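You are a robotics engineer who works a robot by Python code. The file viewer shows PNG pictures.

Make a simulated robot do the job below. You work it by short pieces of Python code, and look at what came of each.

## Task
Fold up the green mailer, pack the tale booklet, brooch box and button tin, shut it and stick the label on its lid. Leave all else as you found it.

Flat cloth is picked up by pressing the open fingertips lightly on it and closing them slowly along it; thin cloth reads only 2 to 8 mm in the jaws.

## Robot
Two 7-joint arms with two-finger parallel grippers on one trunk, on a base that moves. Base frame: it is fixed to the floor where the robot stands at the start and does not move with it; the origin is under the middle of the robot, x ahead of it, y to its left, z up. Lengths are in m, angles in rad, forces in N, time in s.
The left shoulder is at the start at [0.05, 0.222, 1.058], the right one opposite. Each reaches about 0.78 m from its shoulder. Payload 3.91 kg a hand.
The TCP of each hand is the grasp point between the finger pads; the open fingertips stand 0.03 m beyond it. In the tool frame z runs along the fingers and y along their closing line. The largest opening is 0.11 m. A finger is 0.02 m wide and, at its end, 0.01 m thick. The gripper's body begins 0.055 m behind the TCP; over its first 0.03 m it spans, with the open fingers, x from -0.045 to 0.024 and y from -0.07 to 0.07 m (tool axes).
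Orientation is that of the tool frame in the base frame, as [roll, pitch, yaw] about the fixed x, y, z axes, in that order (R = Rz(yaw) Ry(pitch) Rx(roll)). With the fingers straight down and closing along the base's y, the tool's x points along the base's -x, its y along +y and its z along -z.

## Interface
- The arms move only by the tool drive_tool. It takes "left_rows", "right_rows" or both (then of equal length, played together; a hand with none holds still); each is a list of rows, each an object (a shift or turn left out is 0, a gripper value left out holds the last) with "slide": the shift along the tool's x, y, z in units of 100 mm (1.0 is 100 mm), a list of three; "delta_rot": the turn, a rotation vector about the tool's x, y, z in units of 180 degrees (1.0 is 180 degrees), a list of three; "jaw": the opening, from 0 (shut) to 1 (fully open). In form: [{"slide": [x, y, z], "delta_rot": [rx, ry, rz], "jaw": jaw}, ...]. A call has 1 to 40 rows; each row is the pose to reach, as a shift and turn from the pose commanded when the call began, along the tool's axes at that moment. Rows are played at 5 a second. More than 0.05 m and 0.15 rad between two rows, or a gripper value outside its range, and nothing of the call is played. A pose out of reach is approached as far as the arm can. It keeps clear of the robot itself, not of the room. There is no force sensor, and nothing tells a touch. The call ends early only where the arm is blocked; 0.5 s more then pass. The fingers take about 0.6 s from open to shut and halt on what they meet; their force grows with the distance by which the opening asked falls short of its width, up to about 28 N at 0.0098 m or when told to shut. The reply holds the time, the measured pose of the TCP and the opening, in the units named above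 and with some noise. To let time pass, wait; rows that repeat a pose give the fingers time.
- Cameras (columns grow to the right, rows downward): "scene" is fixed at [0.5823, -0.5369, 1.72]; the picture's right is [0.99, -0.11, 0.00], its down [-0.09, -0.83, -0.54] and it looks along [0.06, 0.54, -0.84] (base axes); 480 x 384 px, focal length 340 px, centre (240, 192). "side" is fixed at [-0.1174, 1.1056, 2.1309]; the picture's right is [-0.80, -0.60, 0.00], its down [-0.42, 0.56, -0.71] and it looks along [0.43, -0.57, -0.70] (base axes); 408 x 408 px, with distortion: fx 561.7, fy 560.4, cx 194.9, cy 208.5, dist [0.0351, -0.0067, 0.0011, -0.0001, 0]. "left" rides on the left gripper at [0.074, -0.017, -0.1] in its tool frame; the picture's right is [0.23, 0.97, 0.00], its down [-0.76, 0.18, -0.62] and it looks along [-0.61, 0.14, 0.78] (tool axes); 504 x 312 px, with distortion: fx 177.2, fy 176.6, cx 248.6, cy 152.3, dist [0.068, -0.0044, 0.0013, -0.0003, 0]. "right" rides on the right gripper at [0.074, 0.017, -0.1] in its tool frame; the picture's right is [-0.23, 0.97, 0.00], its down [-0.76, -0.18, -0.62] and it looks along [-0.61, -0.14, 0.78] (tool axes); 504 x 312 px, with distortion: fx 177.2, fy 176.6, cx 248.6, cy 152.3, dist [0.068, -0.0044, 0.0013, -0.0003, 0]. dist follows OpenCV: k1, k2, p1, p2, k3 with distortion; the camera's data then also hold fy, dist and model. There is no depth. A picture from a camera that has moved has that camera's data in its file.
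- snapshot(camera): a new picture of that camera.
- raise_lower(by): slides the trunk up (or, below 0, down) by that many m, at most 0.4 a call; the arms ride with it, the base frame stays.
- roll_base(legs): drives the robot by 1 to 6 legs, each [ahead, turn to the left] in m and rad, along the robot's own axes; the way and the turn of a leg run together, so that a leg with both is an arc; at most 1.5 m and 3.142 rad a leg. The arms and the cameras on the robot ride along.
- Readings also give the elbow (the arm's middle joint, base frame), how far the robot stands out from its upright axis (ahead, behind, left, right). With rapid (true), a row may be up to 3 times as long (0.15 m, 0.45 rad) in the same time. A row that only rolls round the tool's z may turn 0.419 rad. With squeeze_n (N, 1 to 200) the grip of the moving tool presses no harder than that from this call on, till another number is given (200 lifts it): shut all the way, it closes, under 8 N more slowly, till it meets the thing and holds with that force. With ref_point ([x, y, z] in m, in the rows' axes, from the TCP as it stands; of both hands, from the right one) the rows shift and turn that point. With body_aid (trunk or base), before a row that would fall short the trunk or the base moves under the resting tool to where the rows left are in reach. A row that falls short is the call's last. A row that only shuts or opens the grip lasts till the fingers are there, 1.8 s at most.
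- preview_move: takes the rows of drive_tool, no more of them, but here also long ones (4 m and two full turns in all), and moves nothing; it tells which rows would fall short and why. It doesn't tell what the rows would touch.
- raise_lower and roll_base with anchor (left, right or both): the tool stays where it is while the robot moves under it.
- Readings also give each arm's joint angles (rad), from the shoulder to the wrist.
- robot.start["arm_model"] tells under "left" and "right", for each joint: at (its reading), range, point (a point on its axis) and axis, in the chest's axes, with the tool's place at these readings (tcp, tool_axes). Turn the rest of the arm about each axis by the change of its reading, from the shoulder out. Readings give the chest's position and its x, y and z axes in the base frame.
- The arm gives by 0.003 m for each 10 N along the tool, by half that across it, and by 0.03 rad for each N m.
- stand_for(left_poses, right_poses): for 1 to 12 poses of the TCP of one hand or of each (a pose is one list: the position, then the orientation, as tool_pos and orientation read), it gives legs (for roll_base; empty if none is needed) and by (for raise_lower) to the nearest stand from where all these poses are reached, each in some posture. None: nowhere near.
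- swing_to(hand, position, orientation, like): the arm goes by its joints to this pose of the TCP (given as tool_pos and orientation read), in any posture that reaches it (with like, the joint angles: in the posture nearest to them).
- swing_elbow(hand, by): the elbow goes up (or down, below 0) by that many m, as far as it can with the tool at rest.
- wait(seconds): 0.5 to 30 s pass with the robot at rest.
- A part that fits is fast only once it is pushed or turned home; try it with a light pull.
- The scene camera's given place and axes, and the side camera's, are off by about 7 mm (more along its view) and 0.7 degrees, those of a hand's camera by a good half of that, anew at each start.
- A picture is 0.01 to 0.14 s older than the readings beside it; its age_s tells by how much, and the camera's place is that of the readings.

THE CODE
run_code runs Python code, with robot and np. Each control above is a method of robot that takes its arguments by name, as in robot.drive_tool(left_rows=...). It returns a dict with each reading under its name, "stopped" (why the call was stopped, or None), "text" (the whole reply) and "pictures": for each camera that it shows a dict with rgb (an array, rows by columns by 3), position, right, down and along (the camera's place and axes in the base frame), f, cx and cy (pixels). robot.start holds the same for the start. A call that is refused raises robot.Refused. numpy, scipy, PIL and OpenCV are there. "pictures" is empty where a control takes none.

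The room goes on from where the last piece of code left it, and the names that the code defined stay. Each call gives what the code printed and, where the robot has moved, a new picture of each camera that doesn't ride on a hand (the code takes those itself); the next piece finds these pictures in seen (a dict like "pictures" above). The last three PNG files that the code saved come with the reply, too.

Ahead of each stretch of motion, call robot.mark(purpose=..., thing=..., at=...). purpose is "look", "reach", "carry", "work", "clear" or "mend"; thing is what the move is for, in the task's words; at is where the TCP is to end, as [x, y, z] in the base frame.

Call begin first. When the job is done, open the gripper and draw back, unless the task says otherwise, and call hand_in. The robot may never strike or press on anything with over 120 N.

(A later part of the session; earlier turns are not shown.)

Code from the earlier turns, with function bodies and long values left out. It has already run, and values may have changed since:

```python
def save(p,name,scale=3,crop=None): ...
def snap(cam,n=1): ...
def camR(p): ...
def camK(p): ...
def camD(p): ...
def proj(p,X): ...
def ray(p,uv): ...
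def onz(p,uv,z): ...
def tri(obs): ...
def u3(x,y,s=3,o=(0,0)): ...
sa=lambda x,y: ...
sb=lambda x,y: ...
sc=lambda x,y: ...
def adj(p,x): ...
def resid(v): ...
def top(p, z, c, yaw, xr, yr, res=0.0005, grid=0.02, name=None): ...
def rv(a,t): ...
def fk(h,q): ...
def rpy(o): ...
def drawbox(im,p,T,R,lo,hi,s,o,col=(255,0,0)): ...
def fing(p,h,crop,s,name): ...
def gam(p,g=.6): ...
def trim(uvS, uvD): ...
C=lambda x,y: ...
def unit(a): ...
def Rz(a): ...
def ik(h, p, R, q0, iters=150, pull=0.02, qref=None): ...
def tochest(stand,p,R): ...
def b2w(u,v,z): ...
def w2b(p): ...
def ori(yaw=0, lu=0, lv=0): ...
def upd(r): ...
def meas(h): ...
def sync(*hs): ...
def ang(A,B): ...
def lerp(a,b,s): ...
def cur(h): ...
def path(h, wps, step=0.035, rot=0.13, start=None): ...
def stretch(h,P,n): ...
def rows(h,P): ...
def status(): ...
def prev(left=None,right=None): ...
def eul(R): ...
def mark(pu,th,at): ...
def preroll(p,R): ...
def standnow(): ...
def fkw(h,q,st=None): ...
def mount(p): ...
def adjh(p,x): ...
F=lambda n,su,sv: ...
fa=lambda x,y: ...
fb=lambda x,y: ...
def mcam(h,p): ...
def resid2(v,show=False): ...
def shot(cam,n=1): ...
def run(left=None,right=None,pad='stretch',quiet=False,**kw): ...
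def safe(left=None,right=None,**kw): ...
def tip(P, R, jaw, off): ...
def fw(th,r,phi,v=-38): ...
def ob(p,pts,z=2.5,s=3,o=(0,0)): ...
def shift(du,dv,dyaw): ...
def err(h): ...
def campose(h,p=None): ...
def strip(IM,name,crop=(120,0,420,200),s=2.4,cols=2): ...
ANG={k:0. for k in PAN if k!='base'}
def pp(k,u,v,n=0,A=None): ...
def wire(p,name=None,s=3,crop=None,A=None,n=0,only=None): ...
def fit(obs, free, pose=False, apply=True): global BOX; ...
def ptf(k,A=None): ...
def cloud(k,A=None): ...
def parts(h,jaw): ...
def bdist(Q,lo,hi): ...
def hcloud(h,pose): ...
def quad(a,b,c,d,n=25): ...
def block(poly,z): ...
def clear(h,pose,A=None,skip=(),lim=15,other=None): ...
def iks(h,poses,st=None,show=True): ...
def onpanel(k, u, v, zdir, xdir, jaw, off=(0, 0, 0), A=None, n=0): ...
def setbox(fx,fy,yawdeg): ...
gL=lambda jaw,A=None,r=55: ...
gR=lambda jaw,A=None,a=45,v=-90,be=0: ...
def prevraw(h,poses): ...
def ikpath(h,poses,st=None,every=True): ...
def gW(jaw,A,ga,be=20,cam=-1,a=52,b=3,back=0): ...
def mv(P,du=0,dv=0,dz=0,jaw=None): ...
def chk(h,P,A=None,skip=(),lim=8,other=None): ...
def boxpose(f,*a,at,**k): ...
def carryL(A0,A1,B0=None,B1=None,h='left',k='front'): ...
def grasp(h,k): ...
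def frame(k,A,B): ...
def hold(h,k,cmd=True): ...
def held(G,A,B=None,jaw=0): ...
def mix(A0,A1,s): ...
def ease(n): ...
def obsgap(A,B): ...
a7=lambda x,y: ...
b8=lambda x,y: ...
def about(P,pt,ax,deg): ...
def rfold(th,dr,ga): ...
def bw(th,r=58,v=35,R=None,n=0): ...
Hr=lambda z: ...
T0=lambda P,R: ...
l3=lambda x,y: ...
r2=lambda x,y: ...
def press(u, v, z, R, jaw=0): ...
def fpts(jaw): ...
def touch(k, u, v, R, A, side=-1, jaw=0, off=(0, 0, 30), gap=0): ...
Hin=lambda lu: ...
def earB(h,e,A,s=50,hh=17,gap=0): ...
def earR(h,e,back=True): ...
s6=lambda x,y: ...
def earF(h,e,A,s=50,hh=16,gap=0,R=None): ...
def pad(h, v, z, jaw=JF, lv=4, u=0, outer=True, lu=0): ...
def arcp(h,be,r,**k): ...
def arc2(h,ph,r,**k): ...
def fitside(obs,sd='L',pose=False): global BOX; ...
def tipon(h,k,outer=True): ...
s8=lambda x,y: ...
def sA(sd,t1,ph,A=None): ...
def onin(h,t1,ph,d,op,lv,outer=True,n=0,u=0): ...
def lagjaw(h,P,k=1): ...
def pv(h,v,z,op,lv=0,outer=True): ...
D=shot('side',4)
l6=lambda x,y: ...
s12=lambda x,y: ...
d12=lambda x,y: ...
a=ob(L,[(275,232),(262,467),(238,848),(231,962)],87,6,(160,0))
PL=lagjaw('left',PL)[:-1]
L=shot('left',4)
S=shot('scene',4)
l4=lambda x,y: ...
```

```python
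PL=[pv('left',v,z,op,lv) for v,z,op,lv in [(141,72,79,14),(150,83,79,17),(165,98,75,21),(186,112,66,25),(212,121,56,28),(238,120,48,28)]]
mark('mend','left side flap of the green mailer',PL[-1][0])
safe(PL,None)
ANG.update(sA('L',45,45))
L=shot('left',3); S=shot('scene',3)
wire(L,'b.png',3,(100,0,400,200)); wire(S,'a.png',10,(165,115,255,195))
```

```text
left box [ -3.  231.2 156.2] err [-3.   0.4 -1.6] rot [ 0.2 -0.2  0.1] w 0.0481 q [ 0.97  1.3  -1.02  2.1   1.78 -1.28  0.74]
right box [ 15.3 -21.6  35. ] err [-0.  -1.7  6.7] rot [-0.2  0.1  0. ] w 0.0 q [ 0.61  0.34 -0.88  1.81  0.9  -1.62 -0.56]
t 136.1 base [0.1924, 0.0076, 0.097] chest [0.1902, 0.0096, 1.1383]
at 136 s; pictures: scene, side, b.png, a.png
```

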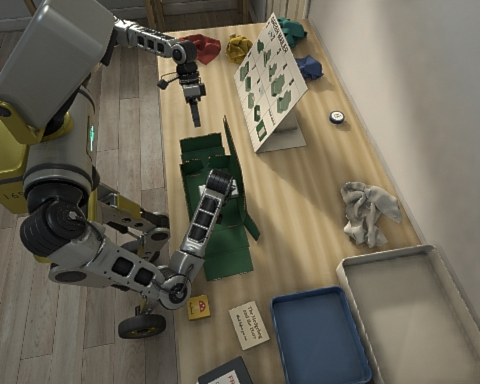

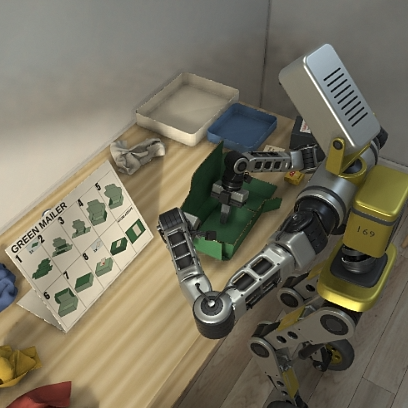

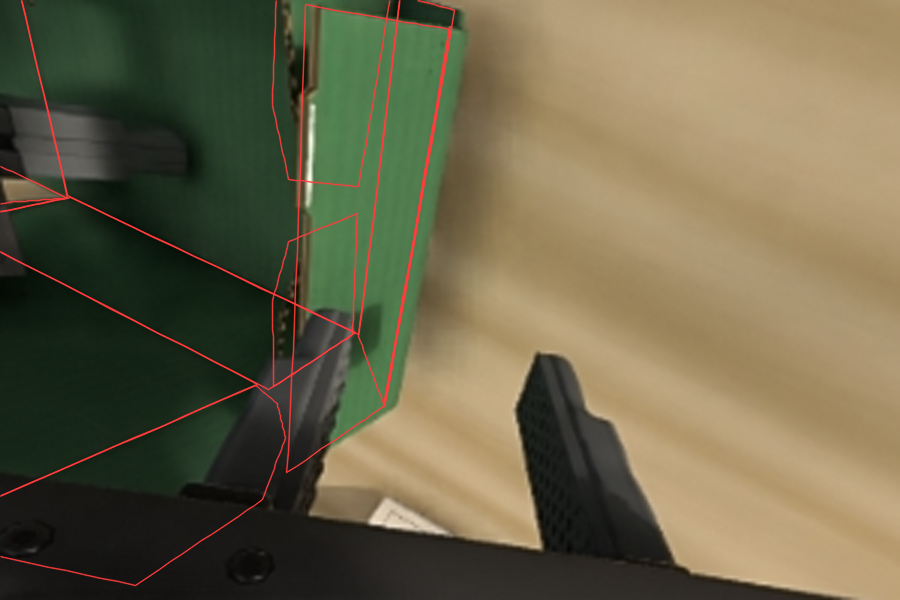

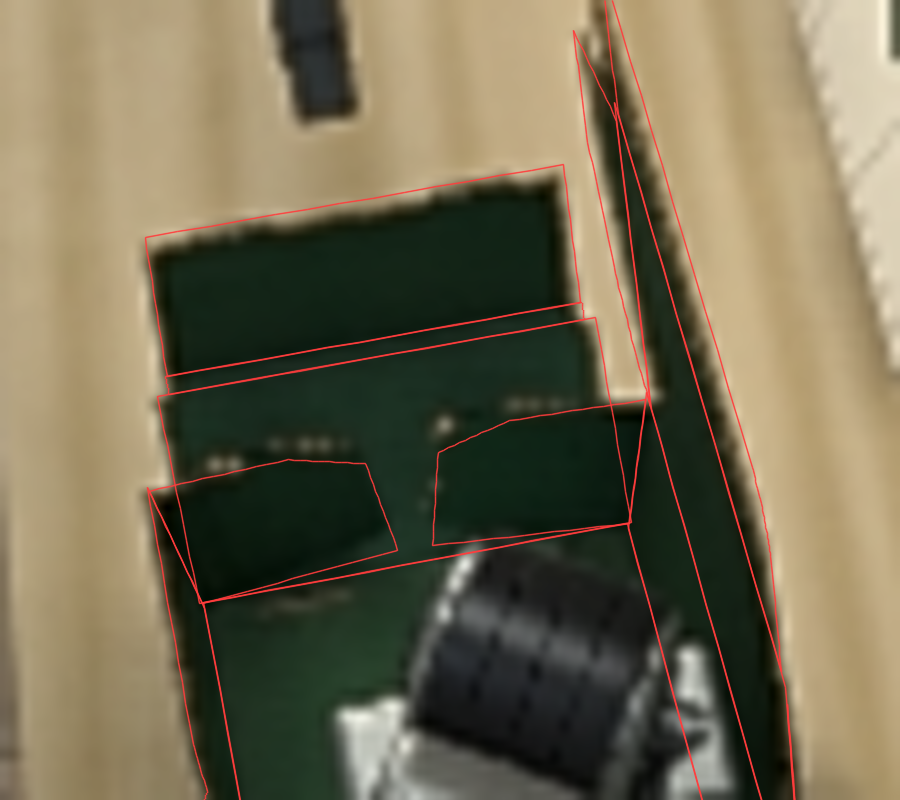

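```python
l3=lambda x,y:u3(x,y,3,(100,0)); s10=lambda x,y:u3(x,y,10,(165,115))
fitside([(L,l3(316,8),'inL',(-66.4,261.2)),(L,l3(462,30),'inL',(-70.5,193)),(L,l3(394,407),'inL',(70.5,193)),(S,s10(150,250),'inL',(-66.4,261.2)),(S,s10(553,180),'inL',(66.4,261.2))])
def two(h,t1,ph,d,e,gap=0,sq=0):
    # inner pad edge on the inner panel at d, outer pad edge on the outer wall e below its top
    sd='L' if h=='left' else 'R'; sg=1 if h=='left' else -1; A=sA(sd,t1,ph)
    a=pp('in'+sd,0,sg*(193+d),-1.5,A); b=pp('side'+sd,0,sg*(186.3-e),-1.5-gap,A)
    dv=sg*(b[1]-a[1]); dz=a[2]-b[2]; op=np.hypot(dv,dz); lv=np.degrees(np.arctan2(dz,dv))
    P=pad(h,sg*a[1],a[2],jaw=op/110,lv=lv,outer=False); return (P[0],P[1],(op-sq)/110),op,lv
def one(h,t1,ph,d,op,lv,gap=0):
    sd='L' if h=='left' else 'R'; sg=1 if h=='left' else -1
    return touch('in'+sd,0,sg*(193+d),ori(0,0,-sg*lv),sA(sd,t1,ph),jaw=op/110,off=(0,-sg*op/2,30),gap=gap)
def roll(h,t0,p0):
    P=[]; C=[]
    for t1,ph,d,op,lv,gap in [(t0,p0,52,54,30,6),(48,53,50,58,31,0),(56,61,49,60,32,0),(63,69,48,60,33,0),(68,78,47,60,33,0)]:
        P.append(one(h,t1,ph,d,op,lv,gap)); C.append((t1,ph,op,lv))
    for t1,ph,d,e,gap in [(71,88,47,7,5),(75,97,47,12,1),(81,105,47,17,0),(86,114,47,22,0),(89,124,48,28,0),(90,134,50,36,0),(90,143,52,43,0),(90,151,54,49,0)]:
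        x,op,lv=two(h,t1,ph,d,e,gap,sq=2*(gap==0)); P.append(x); C.append((t1,ph,op,lv))
    return P,C
P,C=roll('left',ANG['sideL'],2*ANG['stripL'])
for x,c in zip(P,C):
    sg=1; w=c[2]/2000
    print(np.round(c,1),'in',np.round(w2b(x[0]+x[1]@[0,-w,.03])[1:]),'out',np.round(w2b(x[0]+x[1]@[0,w,.03])[1:]),clear('left',x,sA('L',c[0],c[1]),skip=('inL',),lim=5,other=cur('right')))
```

```text
[41.1 52.1] [-0.9  2.1  0.5  0.9 -0.4 -0.3  0.1 -0.5  0.7 -0.6]
[41.1 52.1 54.  30. ] in [182. 107.] out [229.  80.] []
[48 53 58 31] in [162. 111.] out [212.  82.] []
[56 61 60 32] in [138. 113.] out [189.  82.] []
[63 69 60 33] in [117. 110.] out [167.  77.] []
[68 78 60 33] in [102. 102.] out [152.  69.] []
[71.  88.  60.  33.4] in [92. 93.] out [142.  60.] []
[75.  97.  55.7 27.7] in [83. 84.] out [133.  58.] ['f+/sideL 3']
[ 81.  105.   53.6  20.1] in [75. 73.] out [125.  55.] ['f+/sideL 1', 'f+/stripL 4']
[ 86.  114.   51.3  12.9] in [70. 62.] out [120.  51.] ['f+/sideL 1', 'f+/stripL 4']
[ 89.  124.   48.4   7.6] in [69. 51.] out [117.  45.] ['f+/eFL 4', 'f+/eBL 4', 'f+/sideL 1', 'f+/stripL 4']
[ 90.  134.   45.    6.3] in [72. 42.] out [116.  37.] ['f+/eFL 3', 'f+/eBL 3', 'f+/sideL 1', 'g+/sideL 4', 'f+/stripL 5', 'g+/stripL 4']
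[ 90.  143.   40.6   6.4] in [76. 34.] out [116.  30.] ['f+/eFL 3', 'f+/eBL 3', 'f+/sideL 1', 'g+/sideL 4']
[ 90.  151.   35.7   6.7] in [81. 28.] out [116.  24.] ['f+/eFL 3', 'f+/eBL 3', 'f+/sideL 1', 'g+/sideL 5']
at 136 s; pictures: none, as the robot has not moved
```

```python
PL=[pv('left',190,122,50,29,False)]+P[:11]
PL=path('left',[x+(.03,) for x in PL],rot=.12) if False else PL
for a,b in zip([cur('left')]+PL[:-1],PL): print(round(np.linalg.norm(a[0]-b[0])*1000),round(ang(a[1],b[1]),2),end=' | ')
PL=lagjaw('left',PL)
mark('work','left side wall of the green mailer',PL[-1][0])
safe(PL,None)
ANG.update(sA('L',90,134))
L=shot('left',2); S=shot('scene',2); R_=shot('right',2)
wire(L,'b.png',3,(100,0,420,200),n=-1.5); wire(S,'a.png',10,(165,125,255,205)); wire(R_,'c.png',4,(180,110,420,230))
```

```text
22 0.02 | 17 0.02 | 18 0.02 | 23 0.02 | 21 0.02 | 17 0.0 | 13 0.01 | 12 0.1 | 13 0.13 | 11 0.13 | 9 0.09 | 9 0.02 | left box [-1.4 95.8 69.5] err [-1.4 -1.7  0.4] rot [ 0.5 -0.3  0.4] w 0.0448 q [ 1.07  0.66 -1.35  2.01  1.2  -1.54  1.32]
right box [ 15.3 -21.6  35. ] err [-0.  -1.7  6.7] rot [0.1 0.  0. ] w 0.0 q [ 0.61  0.34 -0.88  1.81  0.9  -1.62 -0.56]
t 139.4 base [0.1924, 0.0076, 0.097] chest [0.1915, 0.0101, 1.1383]
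at 139 s; pictures: scene, side, b.png, a.png, c.png
```

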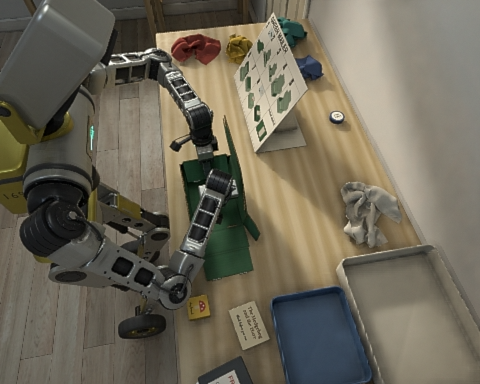

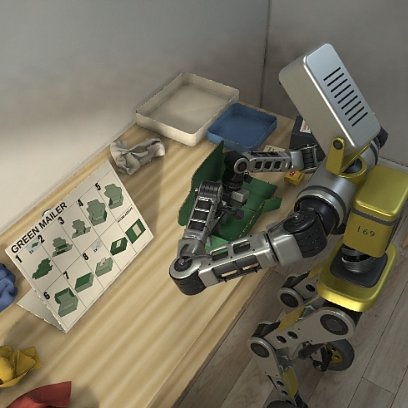

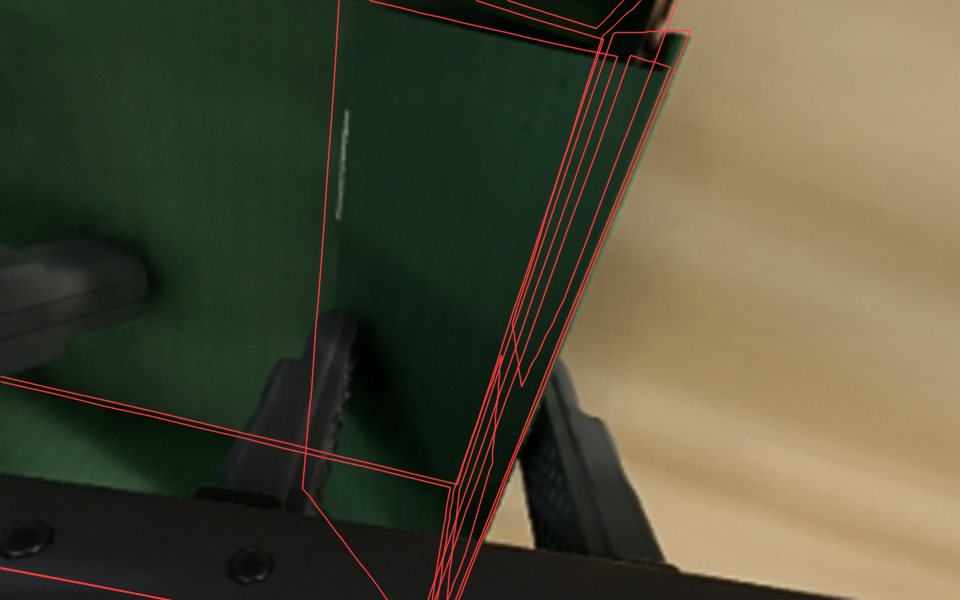

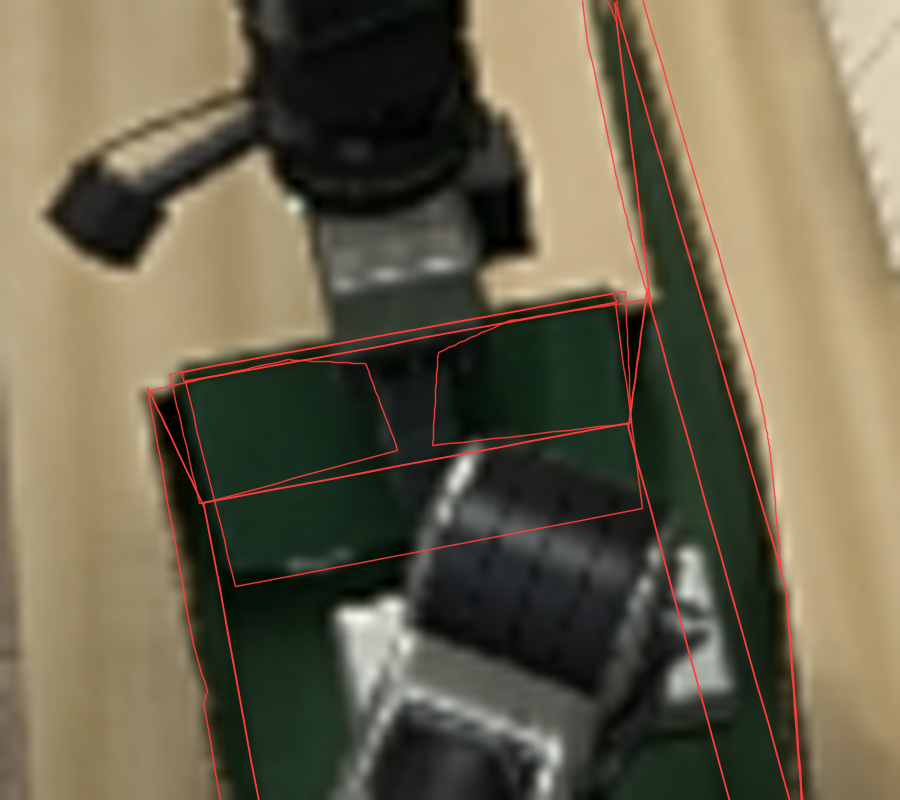

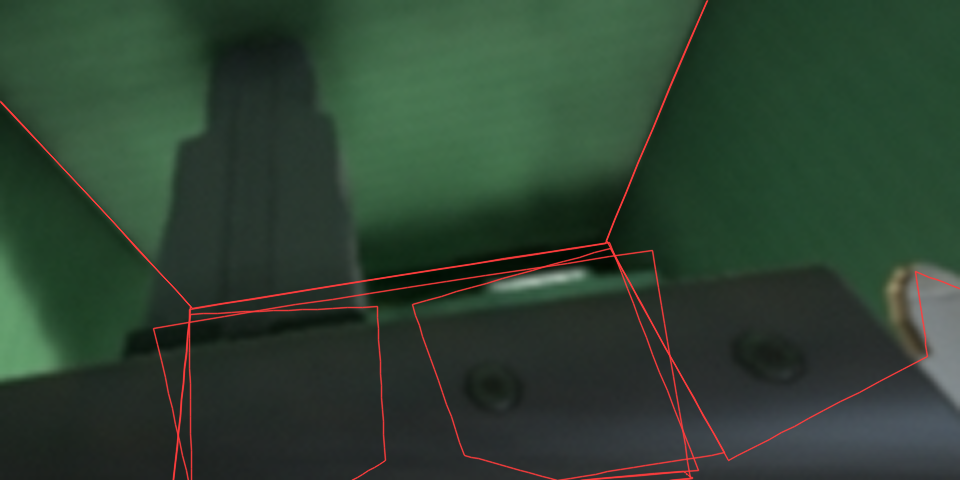

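```python
def finish(h):
    P=[]
    for t1,ph,d,e in [(90,143,52,43),(90,151,53,48),(90,159,54,52),(90,167,54,54)]:
        P.append(two(h,t1,ph,d,e,0,sq=3)[0])
    sg=1 if h=='left' else -1
    P+=[tip((0,sg*108.5,18.5),ori(0,0,-sg*.5),10/110,(0,0,30)),tip((0,sg*111.3,18.5),ori(0),0,(0,0,30))]
    return P
PL=lagjaw('left',finish('left')); PL+=[PL[-1]]
mark('work','left side wall of the green mailer',PL[-1][0])
safe(PL,None)
ANG.update(sA('L',90,180))
L=shot('left',3); S=shot('scene',3); R_=shot('right',3)
save(L,'b.png',5,(170,0,350,190)); wire(S,'a.png',10,(165,125,255,205)); save(R_,'c.png',8,(230,140,360,200))
```

```text
left box [ -0.2 104.4  55.3] err [-0.2 -6.9  6.8] rot [-1.1 -0.4 -0.2] w 0.0254 q [ 1.09  0.64 -1.41  1.98  1.16 -1.58  1.33]
right box [ 15.1 -21.2  35. ] err [-0.2 -1.3  6.7] rot [ 0.3 -0.1  0. ] w 0.0 q [ 0.6   0.34 -0.88  1.8   0.9  -1.61 -0.57]
t 141.8 base [0.1923, 0.0076, 0.097] chest [0.1905, 0.0078, 1.14]
at 144 s; pictures: scene, side, b.png, a.png, c.png
```

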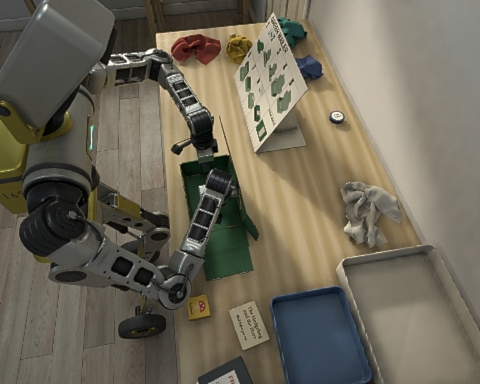

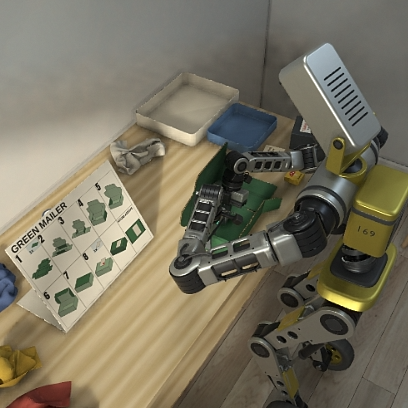

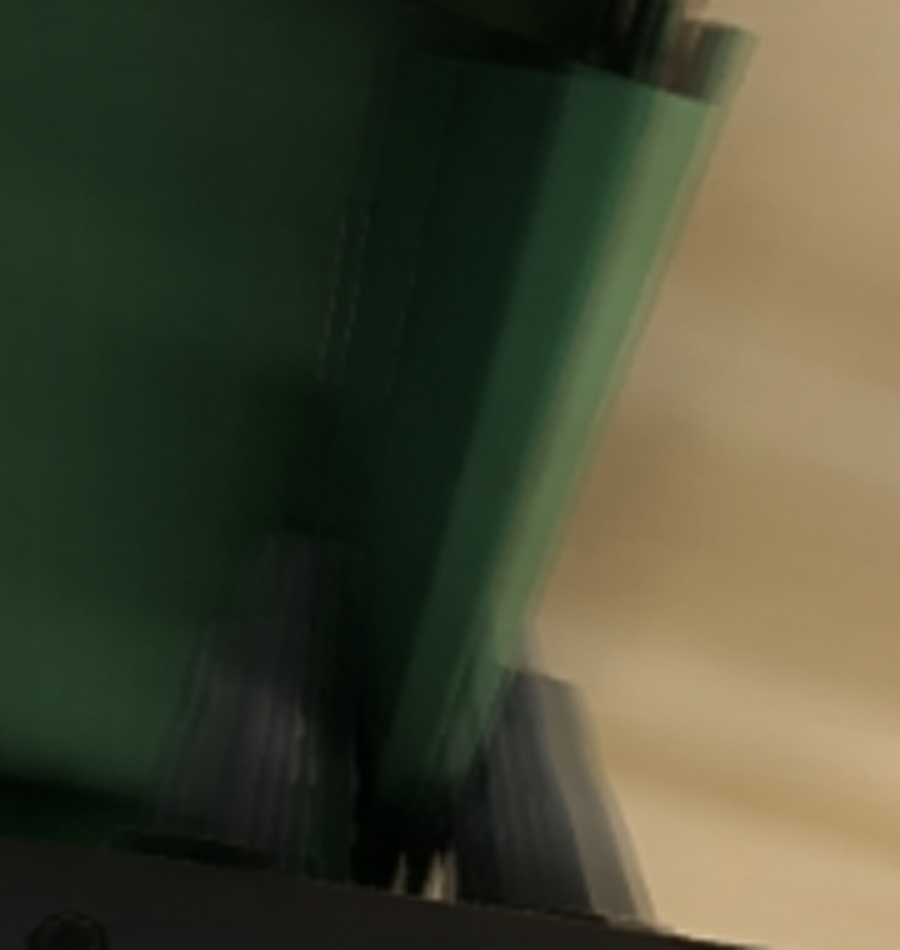

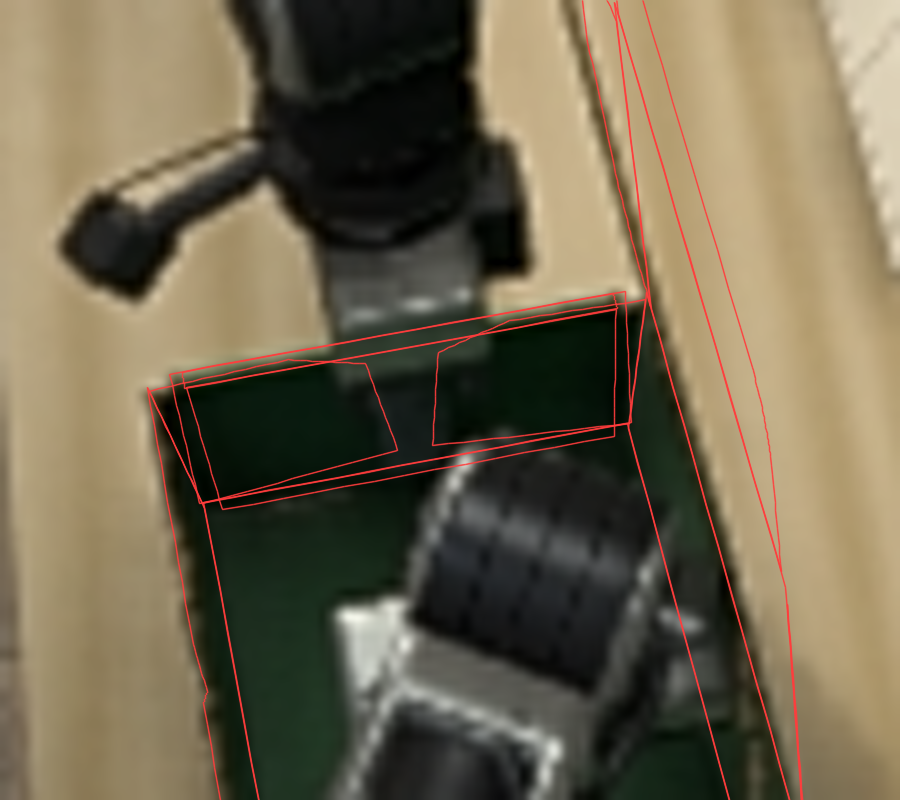

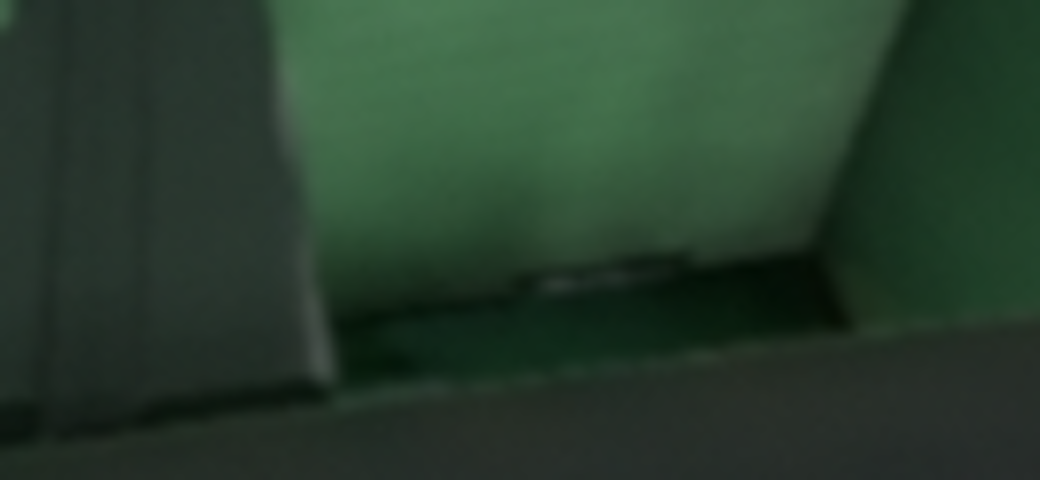

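```python
L=shot('left',4); S=shot('scene',4); R_=shot('right',6)
def bright(p,g=.55):
    q=dict(p); q['rgb']=(255*(p['rgb']/255.)**g).astype(np.uint8); return q
save(bright(L),'b.png',5,(170,0,350,190)); save(bright(S),'a.png',12,(170,135,245,195)); save(bright(R_),'c.png',8,(200,140,360,200))
upd(robot.wait(seconds=.5)); status()
```

```text
left box [  0.3 113.1  51.6] err [0.3 1.8 3.1] rot [ 0.  -0.1  0.1] w 0.0084 q [ 1.08  0.65 -1.42  1.97  1.16 -1.59  1.32]
right box [ 15.2 -21.1  35. ] err [-0.1 -1.2  6.7] rot [0.1 0.1 0.1] w 0.0 q [ 0.61  0.34 -0.88  1.81  0.9  -1.62 -0.57]
t 144.1 base [0.1924, 0.0076, 0.097] chest [0.1915, 0.0093, 1.1398]
at 144 s; pictures: scene, side, b.png, a.png, c.png
```

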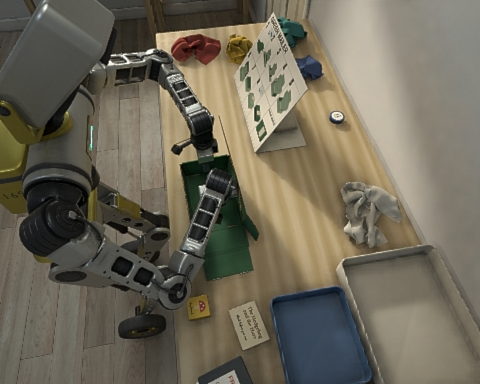

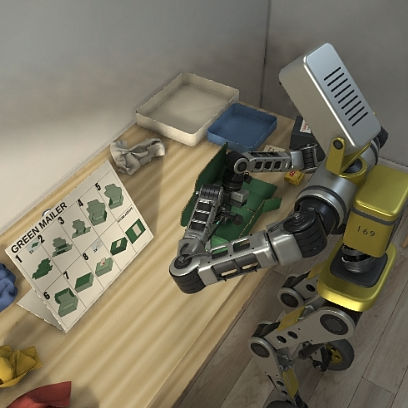

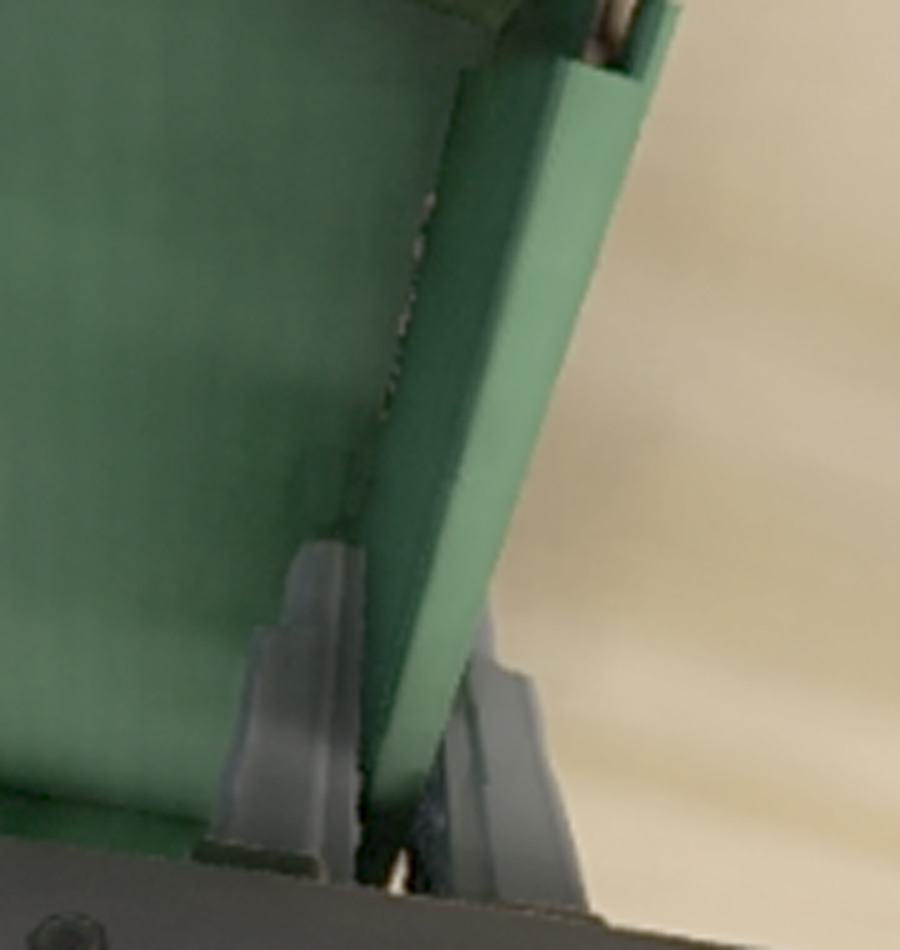

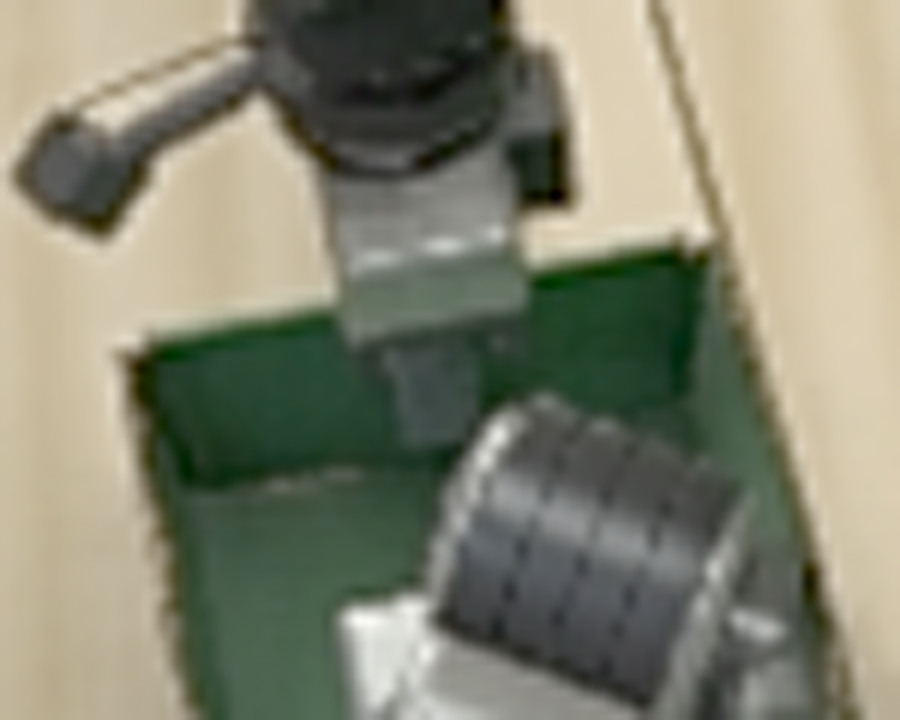

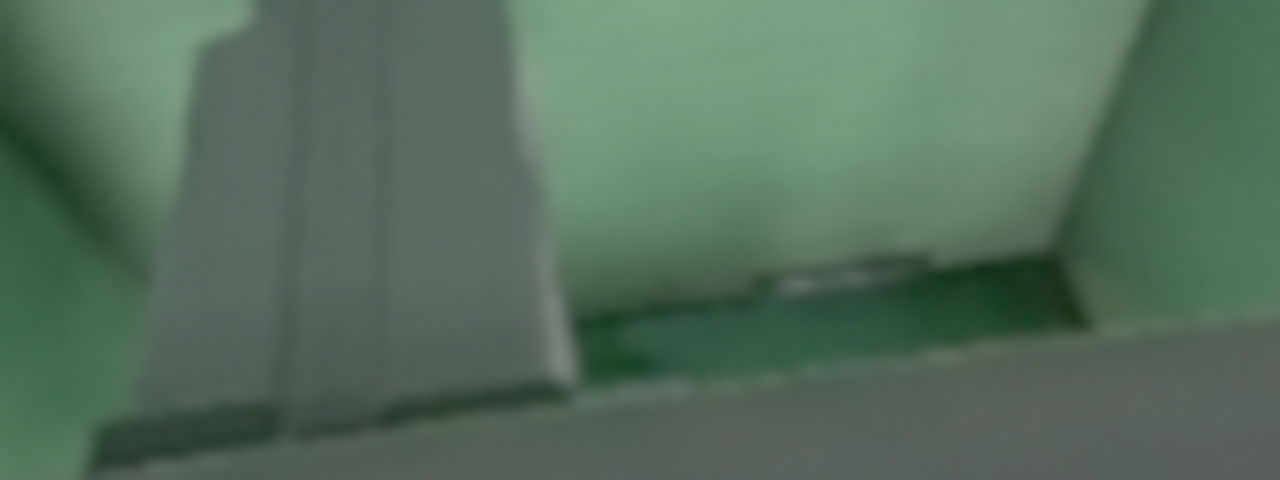

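```python
P0=cur('left')
PL=[mv(P0,0,1.5,3,jaw=.12),mv(P0,0,0,8,jaw=.3),mv(P0,0,-4,25,jaw=.4)]
mark('clear','left side wall of the green mailer',PL[-1][0])
safe(PL,None)
L=shot('left',4); S=shot('scene',4); R_=shot('right',6)
save(bright(L),'b.png',5,(170,0,350,190)); save(bright(S),'a.png',12,(170,135,245,195)); save(bright(R_),'c.png',8,(200,140,360,200))
```

```text
left box [ -1.  106.7  71. ] err [-1.  -0.6 -2.5] rot [ 0.  -0.2  0. ] w 0.0438 q [ 1.11  0.64 -1.39  2.    1.19 -1.63  1.35]
right box [ 15.2 -21.1  35. ] err [-0.1 -1.2  6.7] rot [0.1 0.  0. ] w 0.0 q [ 0.61  0.34 -0.88  1.81  0.9  -1.62 -0.57]
t 145.0 base [0.1924, 0.0076, 0.097] chest [0.192, 0.009, 1.1398]
at 145 s; pictures: scene, side, b.png, a.png, c.png
```

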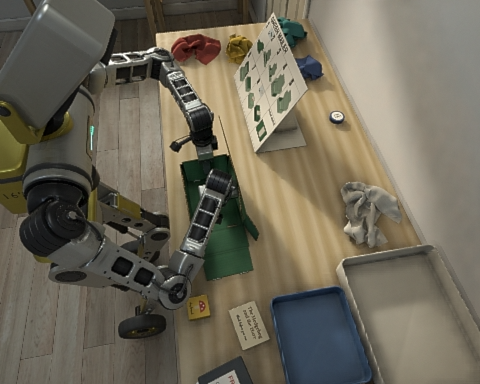

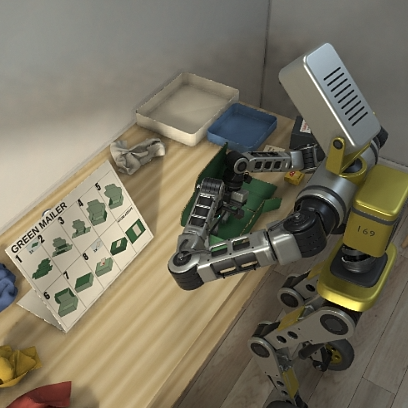

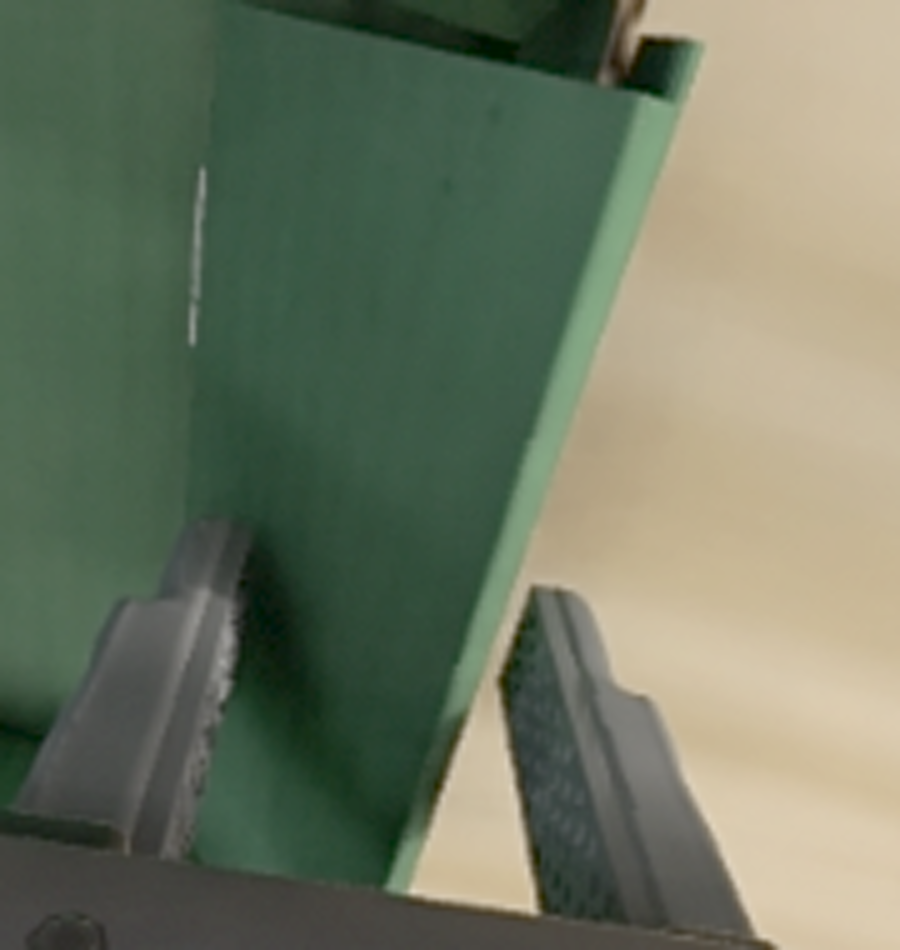

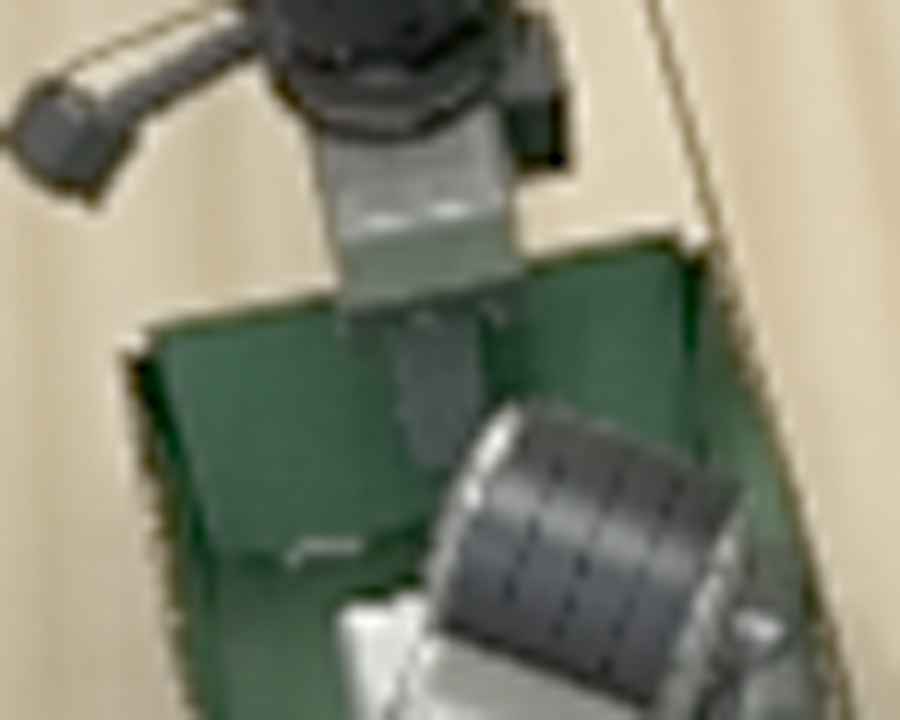

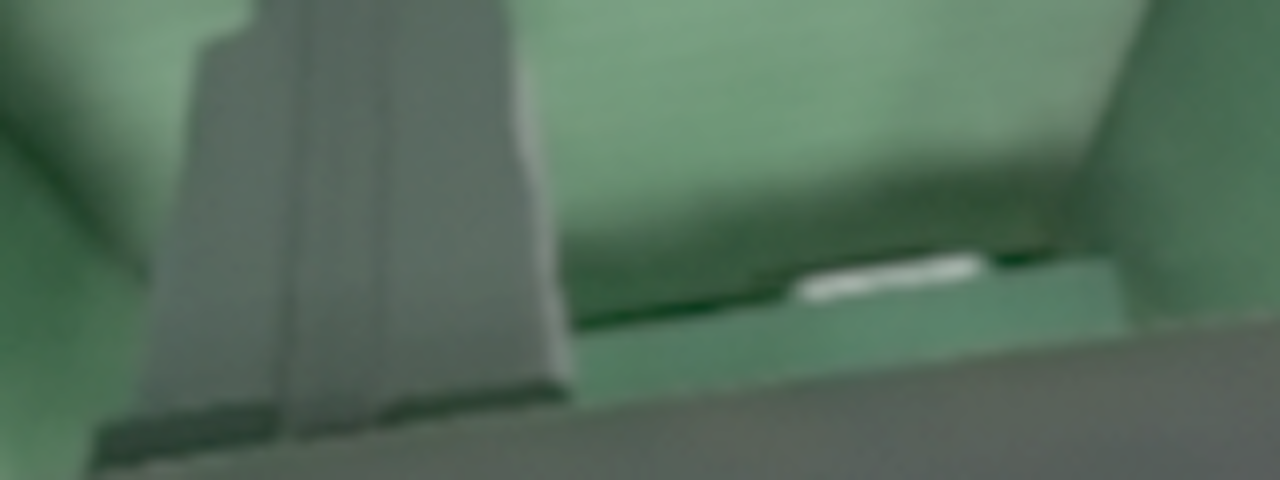

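```python
def lean(h,al,z,op,u=15,v=None,off=30):
    sg=1 if h=='left' else -1
    v=117.3-op/2 if v is None else v
    return tip((u,sg*v,z),ori(0,al,0),op/110,(0,0,off))
PL=[lean('left',7,36,42,3,v=102),lean('left',14,29,39,8,v=101),lean('left',20,23,34,12,v=102),lean('left',26,18,25,15),lean('left',26,17,13,15),lean('left',26,17,0,15,v=112.3)]
for x in PL: print(np.round(w2b(x[0]+x[1]@[.024,0,-.055])),clear('left',x,sA('L',90,180),skip=('inL','sideL','eFL','eBL'),lim=12,other=cur('right')))
PL=lagjaw('left',PL); PL+=[PL[-1]]
mark('mend','left side wall of the green mailer',PL[-1][0])
safe(PL,None)
Lp=shot('left',3); Rp=shot('right',6)
save(bright(Lp),'b.png',5,(170,0,350,190)); save(bright(Rp),'c.png',8,(200,140,360,200))
```

```text
[-31. 102. 117.] ['f+/stripL 8', 'g+/stripL 8']
[-36. 101. 106.] ['f+/stripL 9', 'g+/stripL 5']
[-40. 102.  95.] ['g+/stripL 4']
[-44. 105.  84.] ['g+/stripL 2', 'body/stripL 11']
[-44. 111.  83.] ['f+/base 11', 'f-/base 11', 'g+/stripL 2', 'g-/stripL 4', 'body/stripL 10']
[-44. 112.  83.] ['f+/base 11', 'f-/base 11', 'g+/stripL -3', 'g-/stripL -4', 'body/stripL 10']
left box [  1.  112.7  43.3] err [-0.8  0.4 -0.7] rot [ 0.1  0.1 -0. ] w 0.0085 q [ 1.02  0.7  -1.58  2.21  0.57 -1.53  1.57]
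right box [ 15.2 -19.7  35. ] err [-0.1  0.2  6.7] rot [ 0.1 -0.  -0. ] w 0.0 q [ 0.6   0.34 -0.88  1.81  0.9  -1.61 -0.57]
t 147.2 base [0.1923, 0.0076, 0.097] chest [0.192, 0.0092, 1.1403]
at 147 s; pictures: scene, side, b.png, c.png
```

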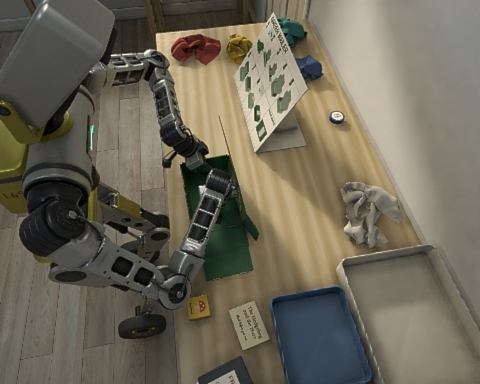

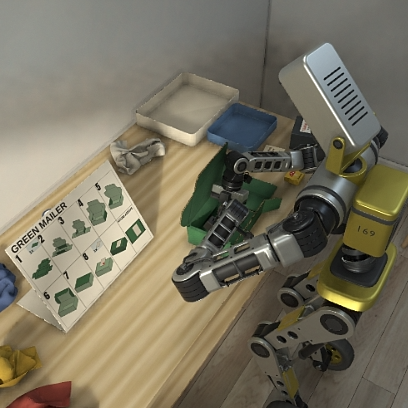

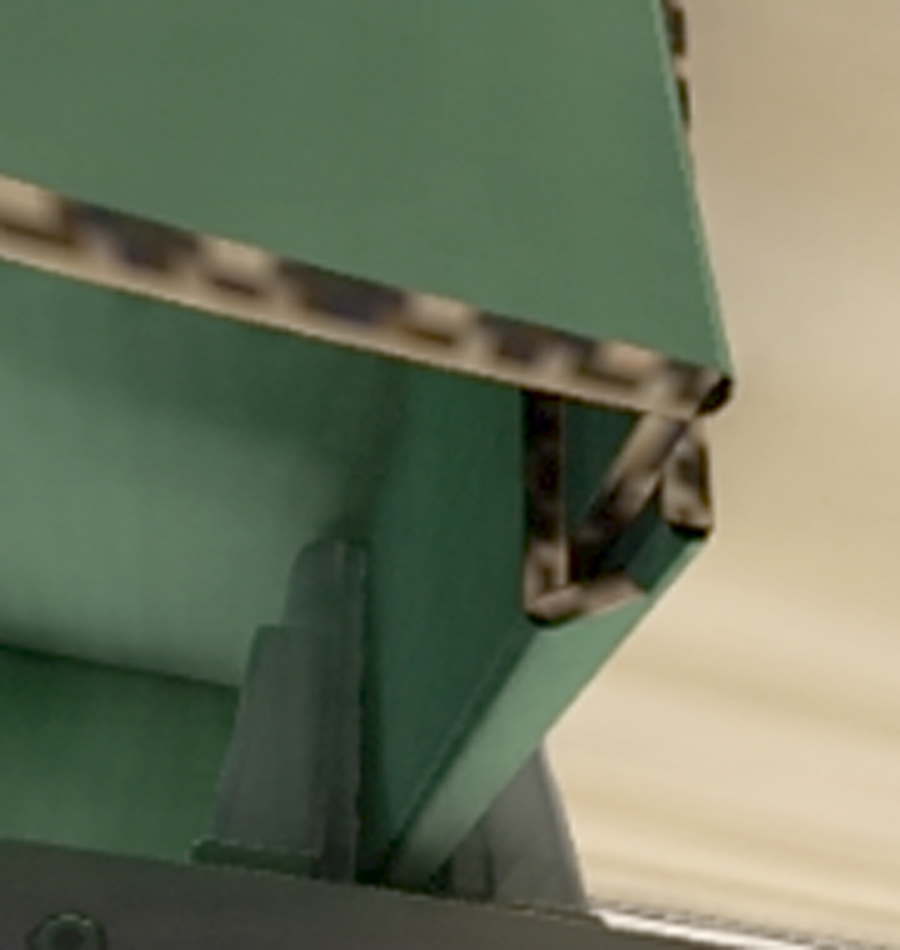

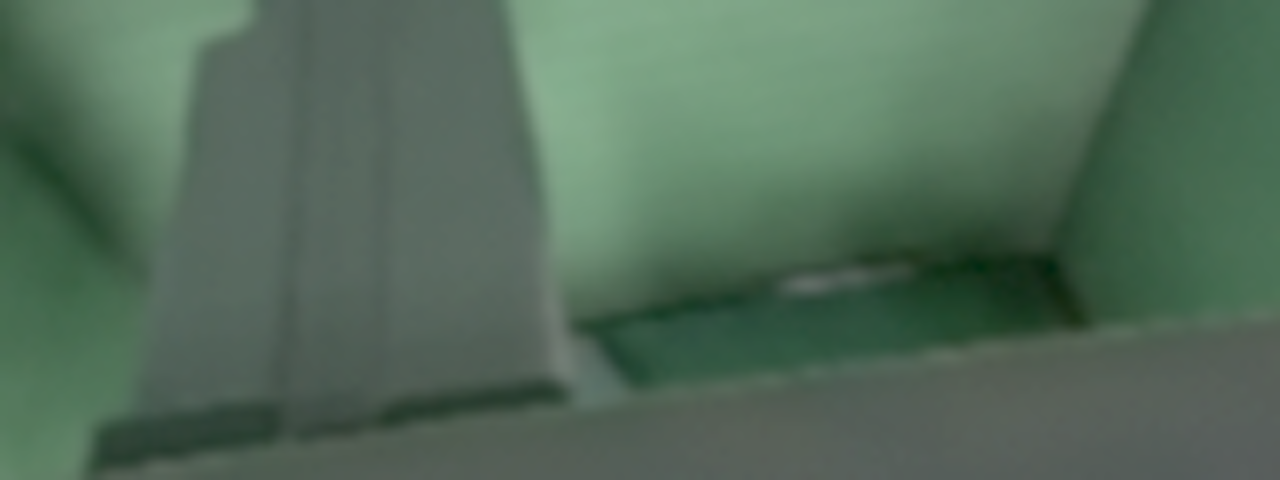

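```python
Pp=cur('left'); piv=w2b(Pp[0]+Pp[1][:,2]*.018)
def lp(da,dz=0,jaw=0): 
    x=about(Pp,piv,(0,-1,0),da); return mv(x,dz=dz,jaw=jaw)
print(np.round(w2b(lp(9)[0]+lp(9)[1]@[.024,0,-.055])))
mark('work','left side wall of the green mailer',lp(9,-1.5)[0])
safe([lp(3,-.5),lp(6,-1),lp(9,-1.5)],None)
p,R=meas('left'); print(np.round(w2b(p+R@[.024,0,-.055]),1))
Lq=shot('left',3); Rq=shot('right',6)
save(bright(Lq),'b.png',5,(170,60,370,250)); save(bright(Rq),'c.png',8,(200,140,360,200))
```

```text
[-52. 112.  74.]
left box [  0.7 113.1  41.7] err [1.3 0.8 0.7] rot [0.2 2.6 0.1] w 0.0087 q [ 0.99  0.7  -1.62  2.24  0.39 -1.55  1.62]
right box [ 15.3 -19.7  35. ] err [0.  0.2 6.7] rot [ 0.1 -0.  -0. ] w 0.0 q [ 0.6   0.34 -0.88  1.81  0.9  -1.61 -0.57]
t 148.0 base [0.1924, 0.0076, 0.097] chest [0.1906, 0.0089, 1.1395]
[-49.1 112.8  75.3]
at 148 s; pictures: scene, side, b.png, c.png
```

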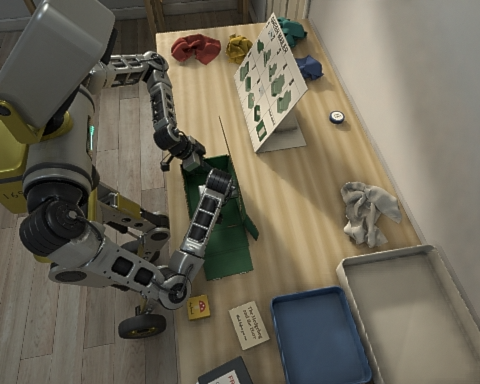

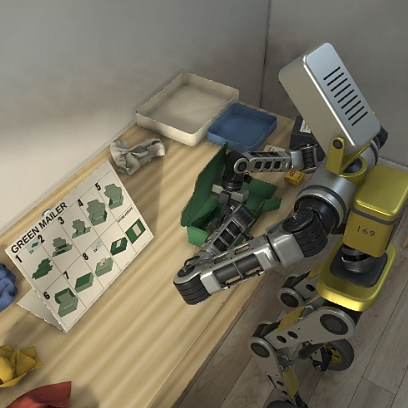

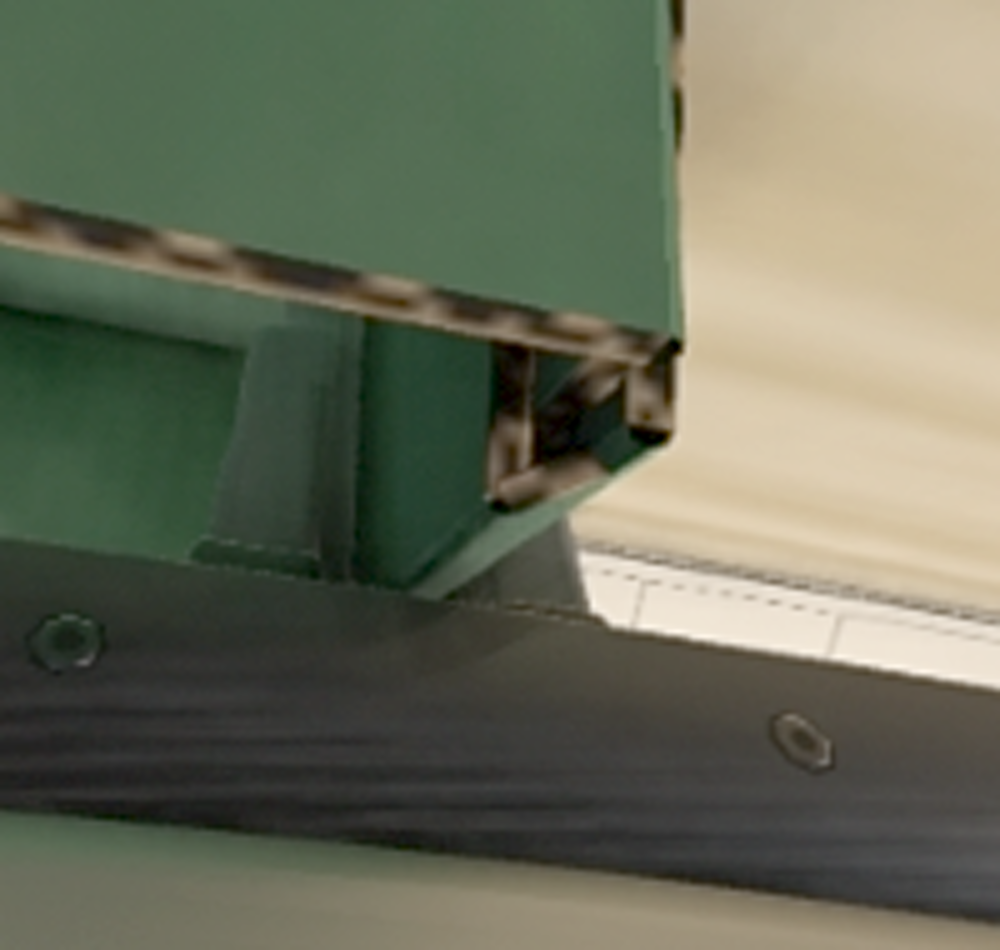

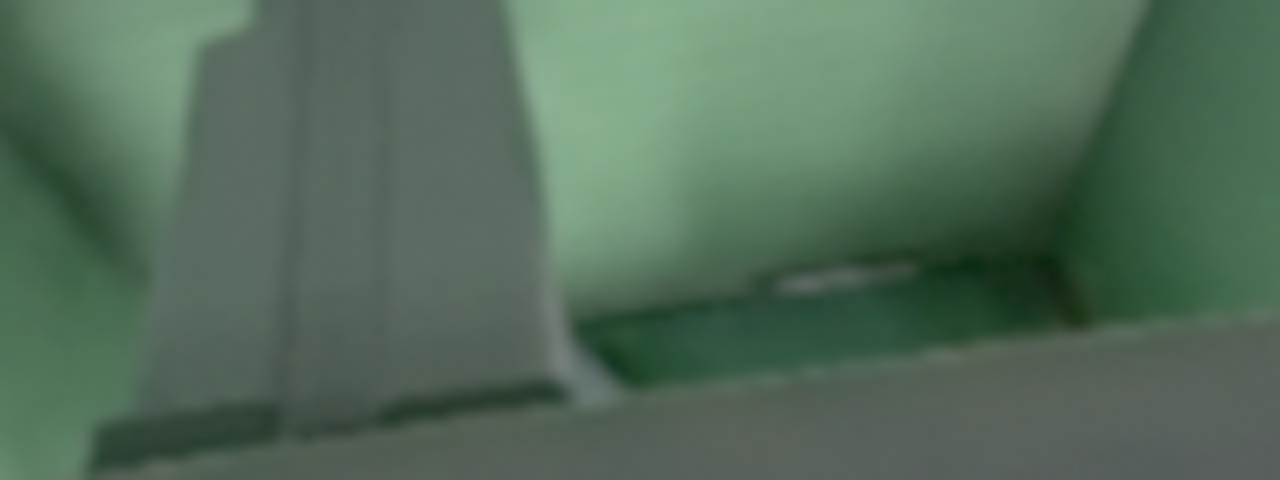

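```python
j=7/110
safe([lp(9,-3,j),lp(9,-7,j),lp(9,-10.5,j),lp(9,-10.5,j)],None)
p,R=meas('left'); print(np.round(w2b(p+R@[.024,0,-.055]),1))
Lq=shot('left',3); Rq=shot('right',6)
save(bright(Lq),'b.png',5,(170,60,370,250)); save(bright(Rq),'c.png',8,(200,140,360,200))
```

```text
left box [  0.7 113.1  41.6] err [1.3 0.8 9.6] rot [-0.1  1.2  0.3] w 0.009 q [ 0.98  0.7  -1.63  2.25  0.35 -1.55  1.63]
right box [ 15.2 -19.7  35. ] err [-0.1  0.2  6.7] rot [ 0.1 -0.1  0.1] w 0.0 q [ 0.6   0.34 -0.88  1.8   0.9  -1.61 -0.57]
t 148.9 base [0.1924, 0.0077, 0.097] chest [0.1894, 0.0095, 1.1406]
[-49.9 112.9  73.9]
at 149 s; pictures: scene, side, b.png, c.png
```

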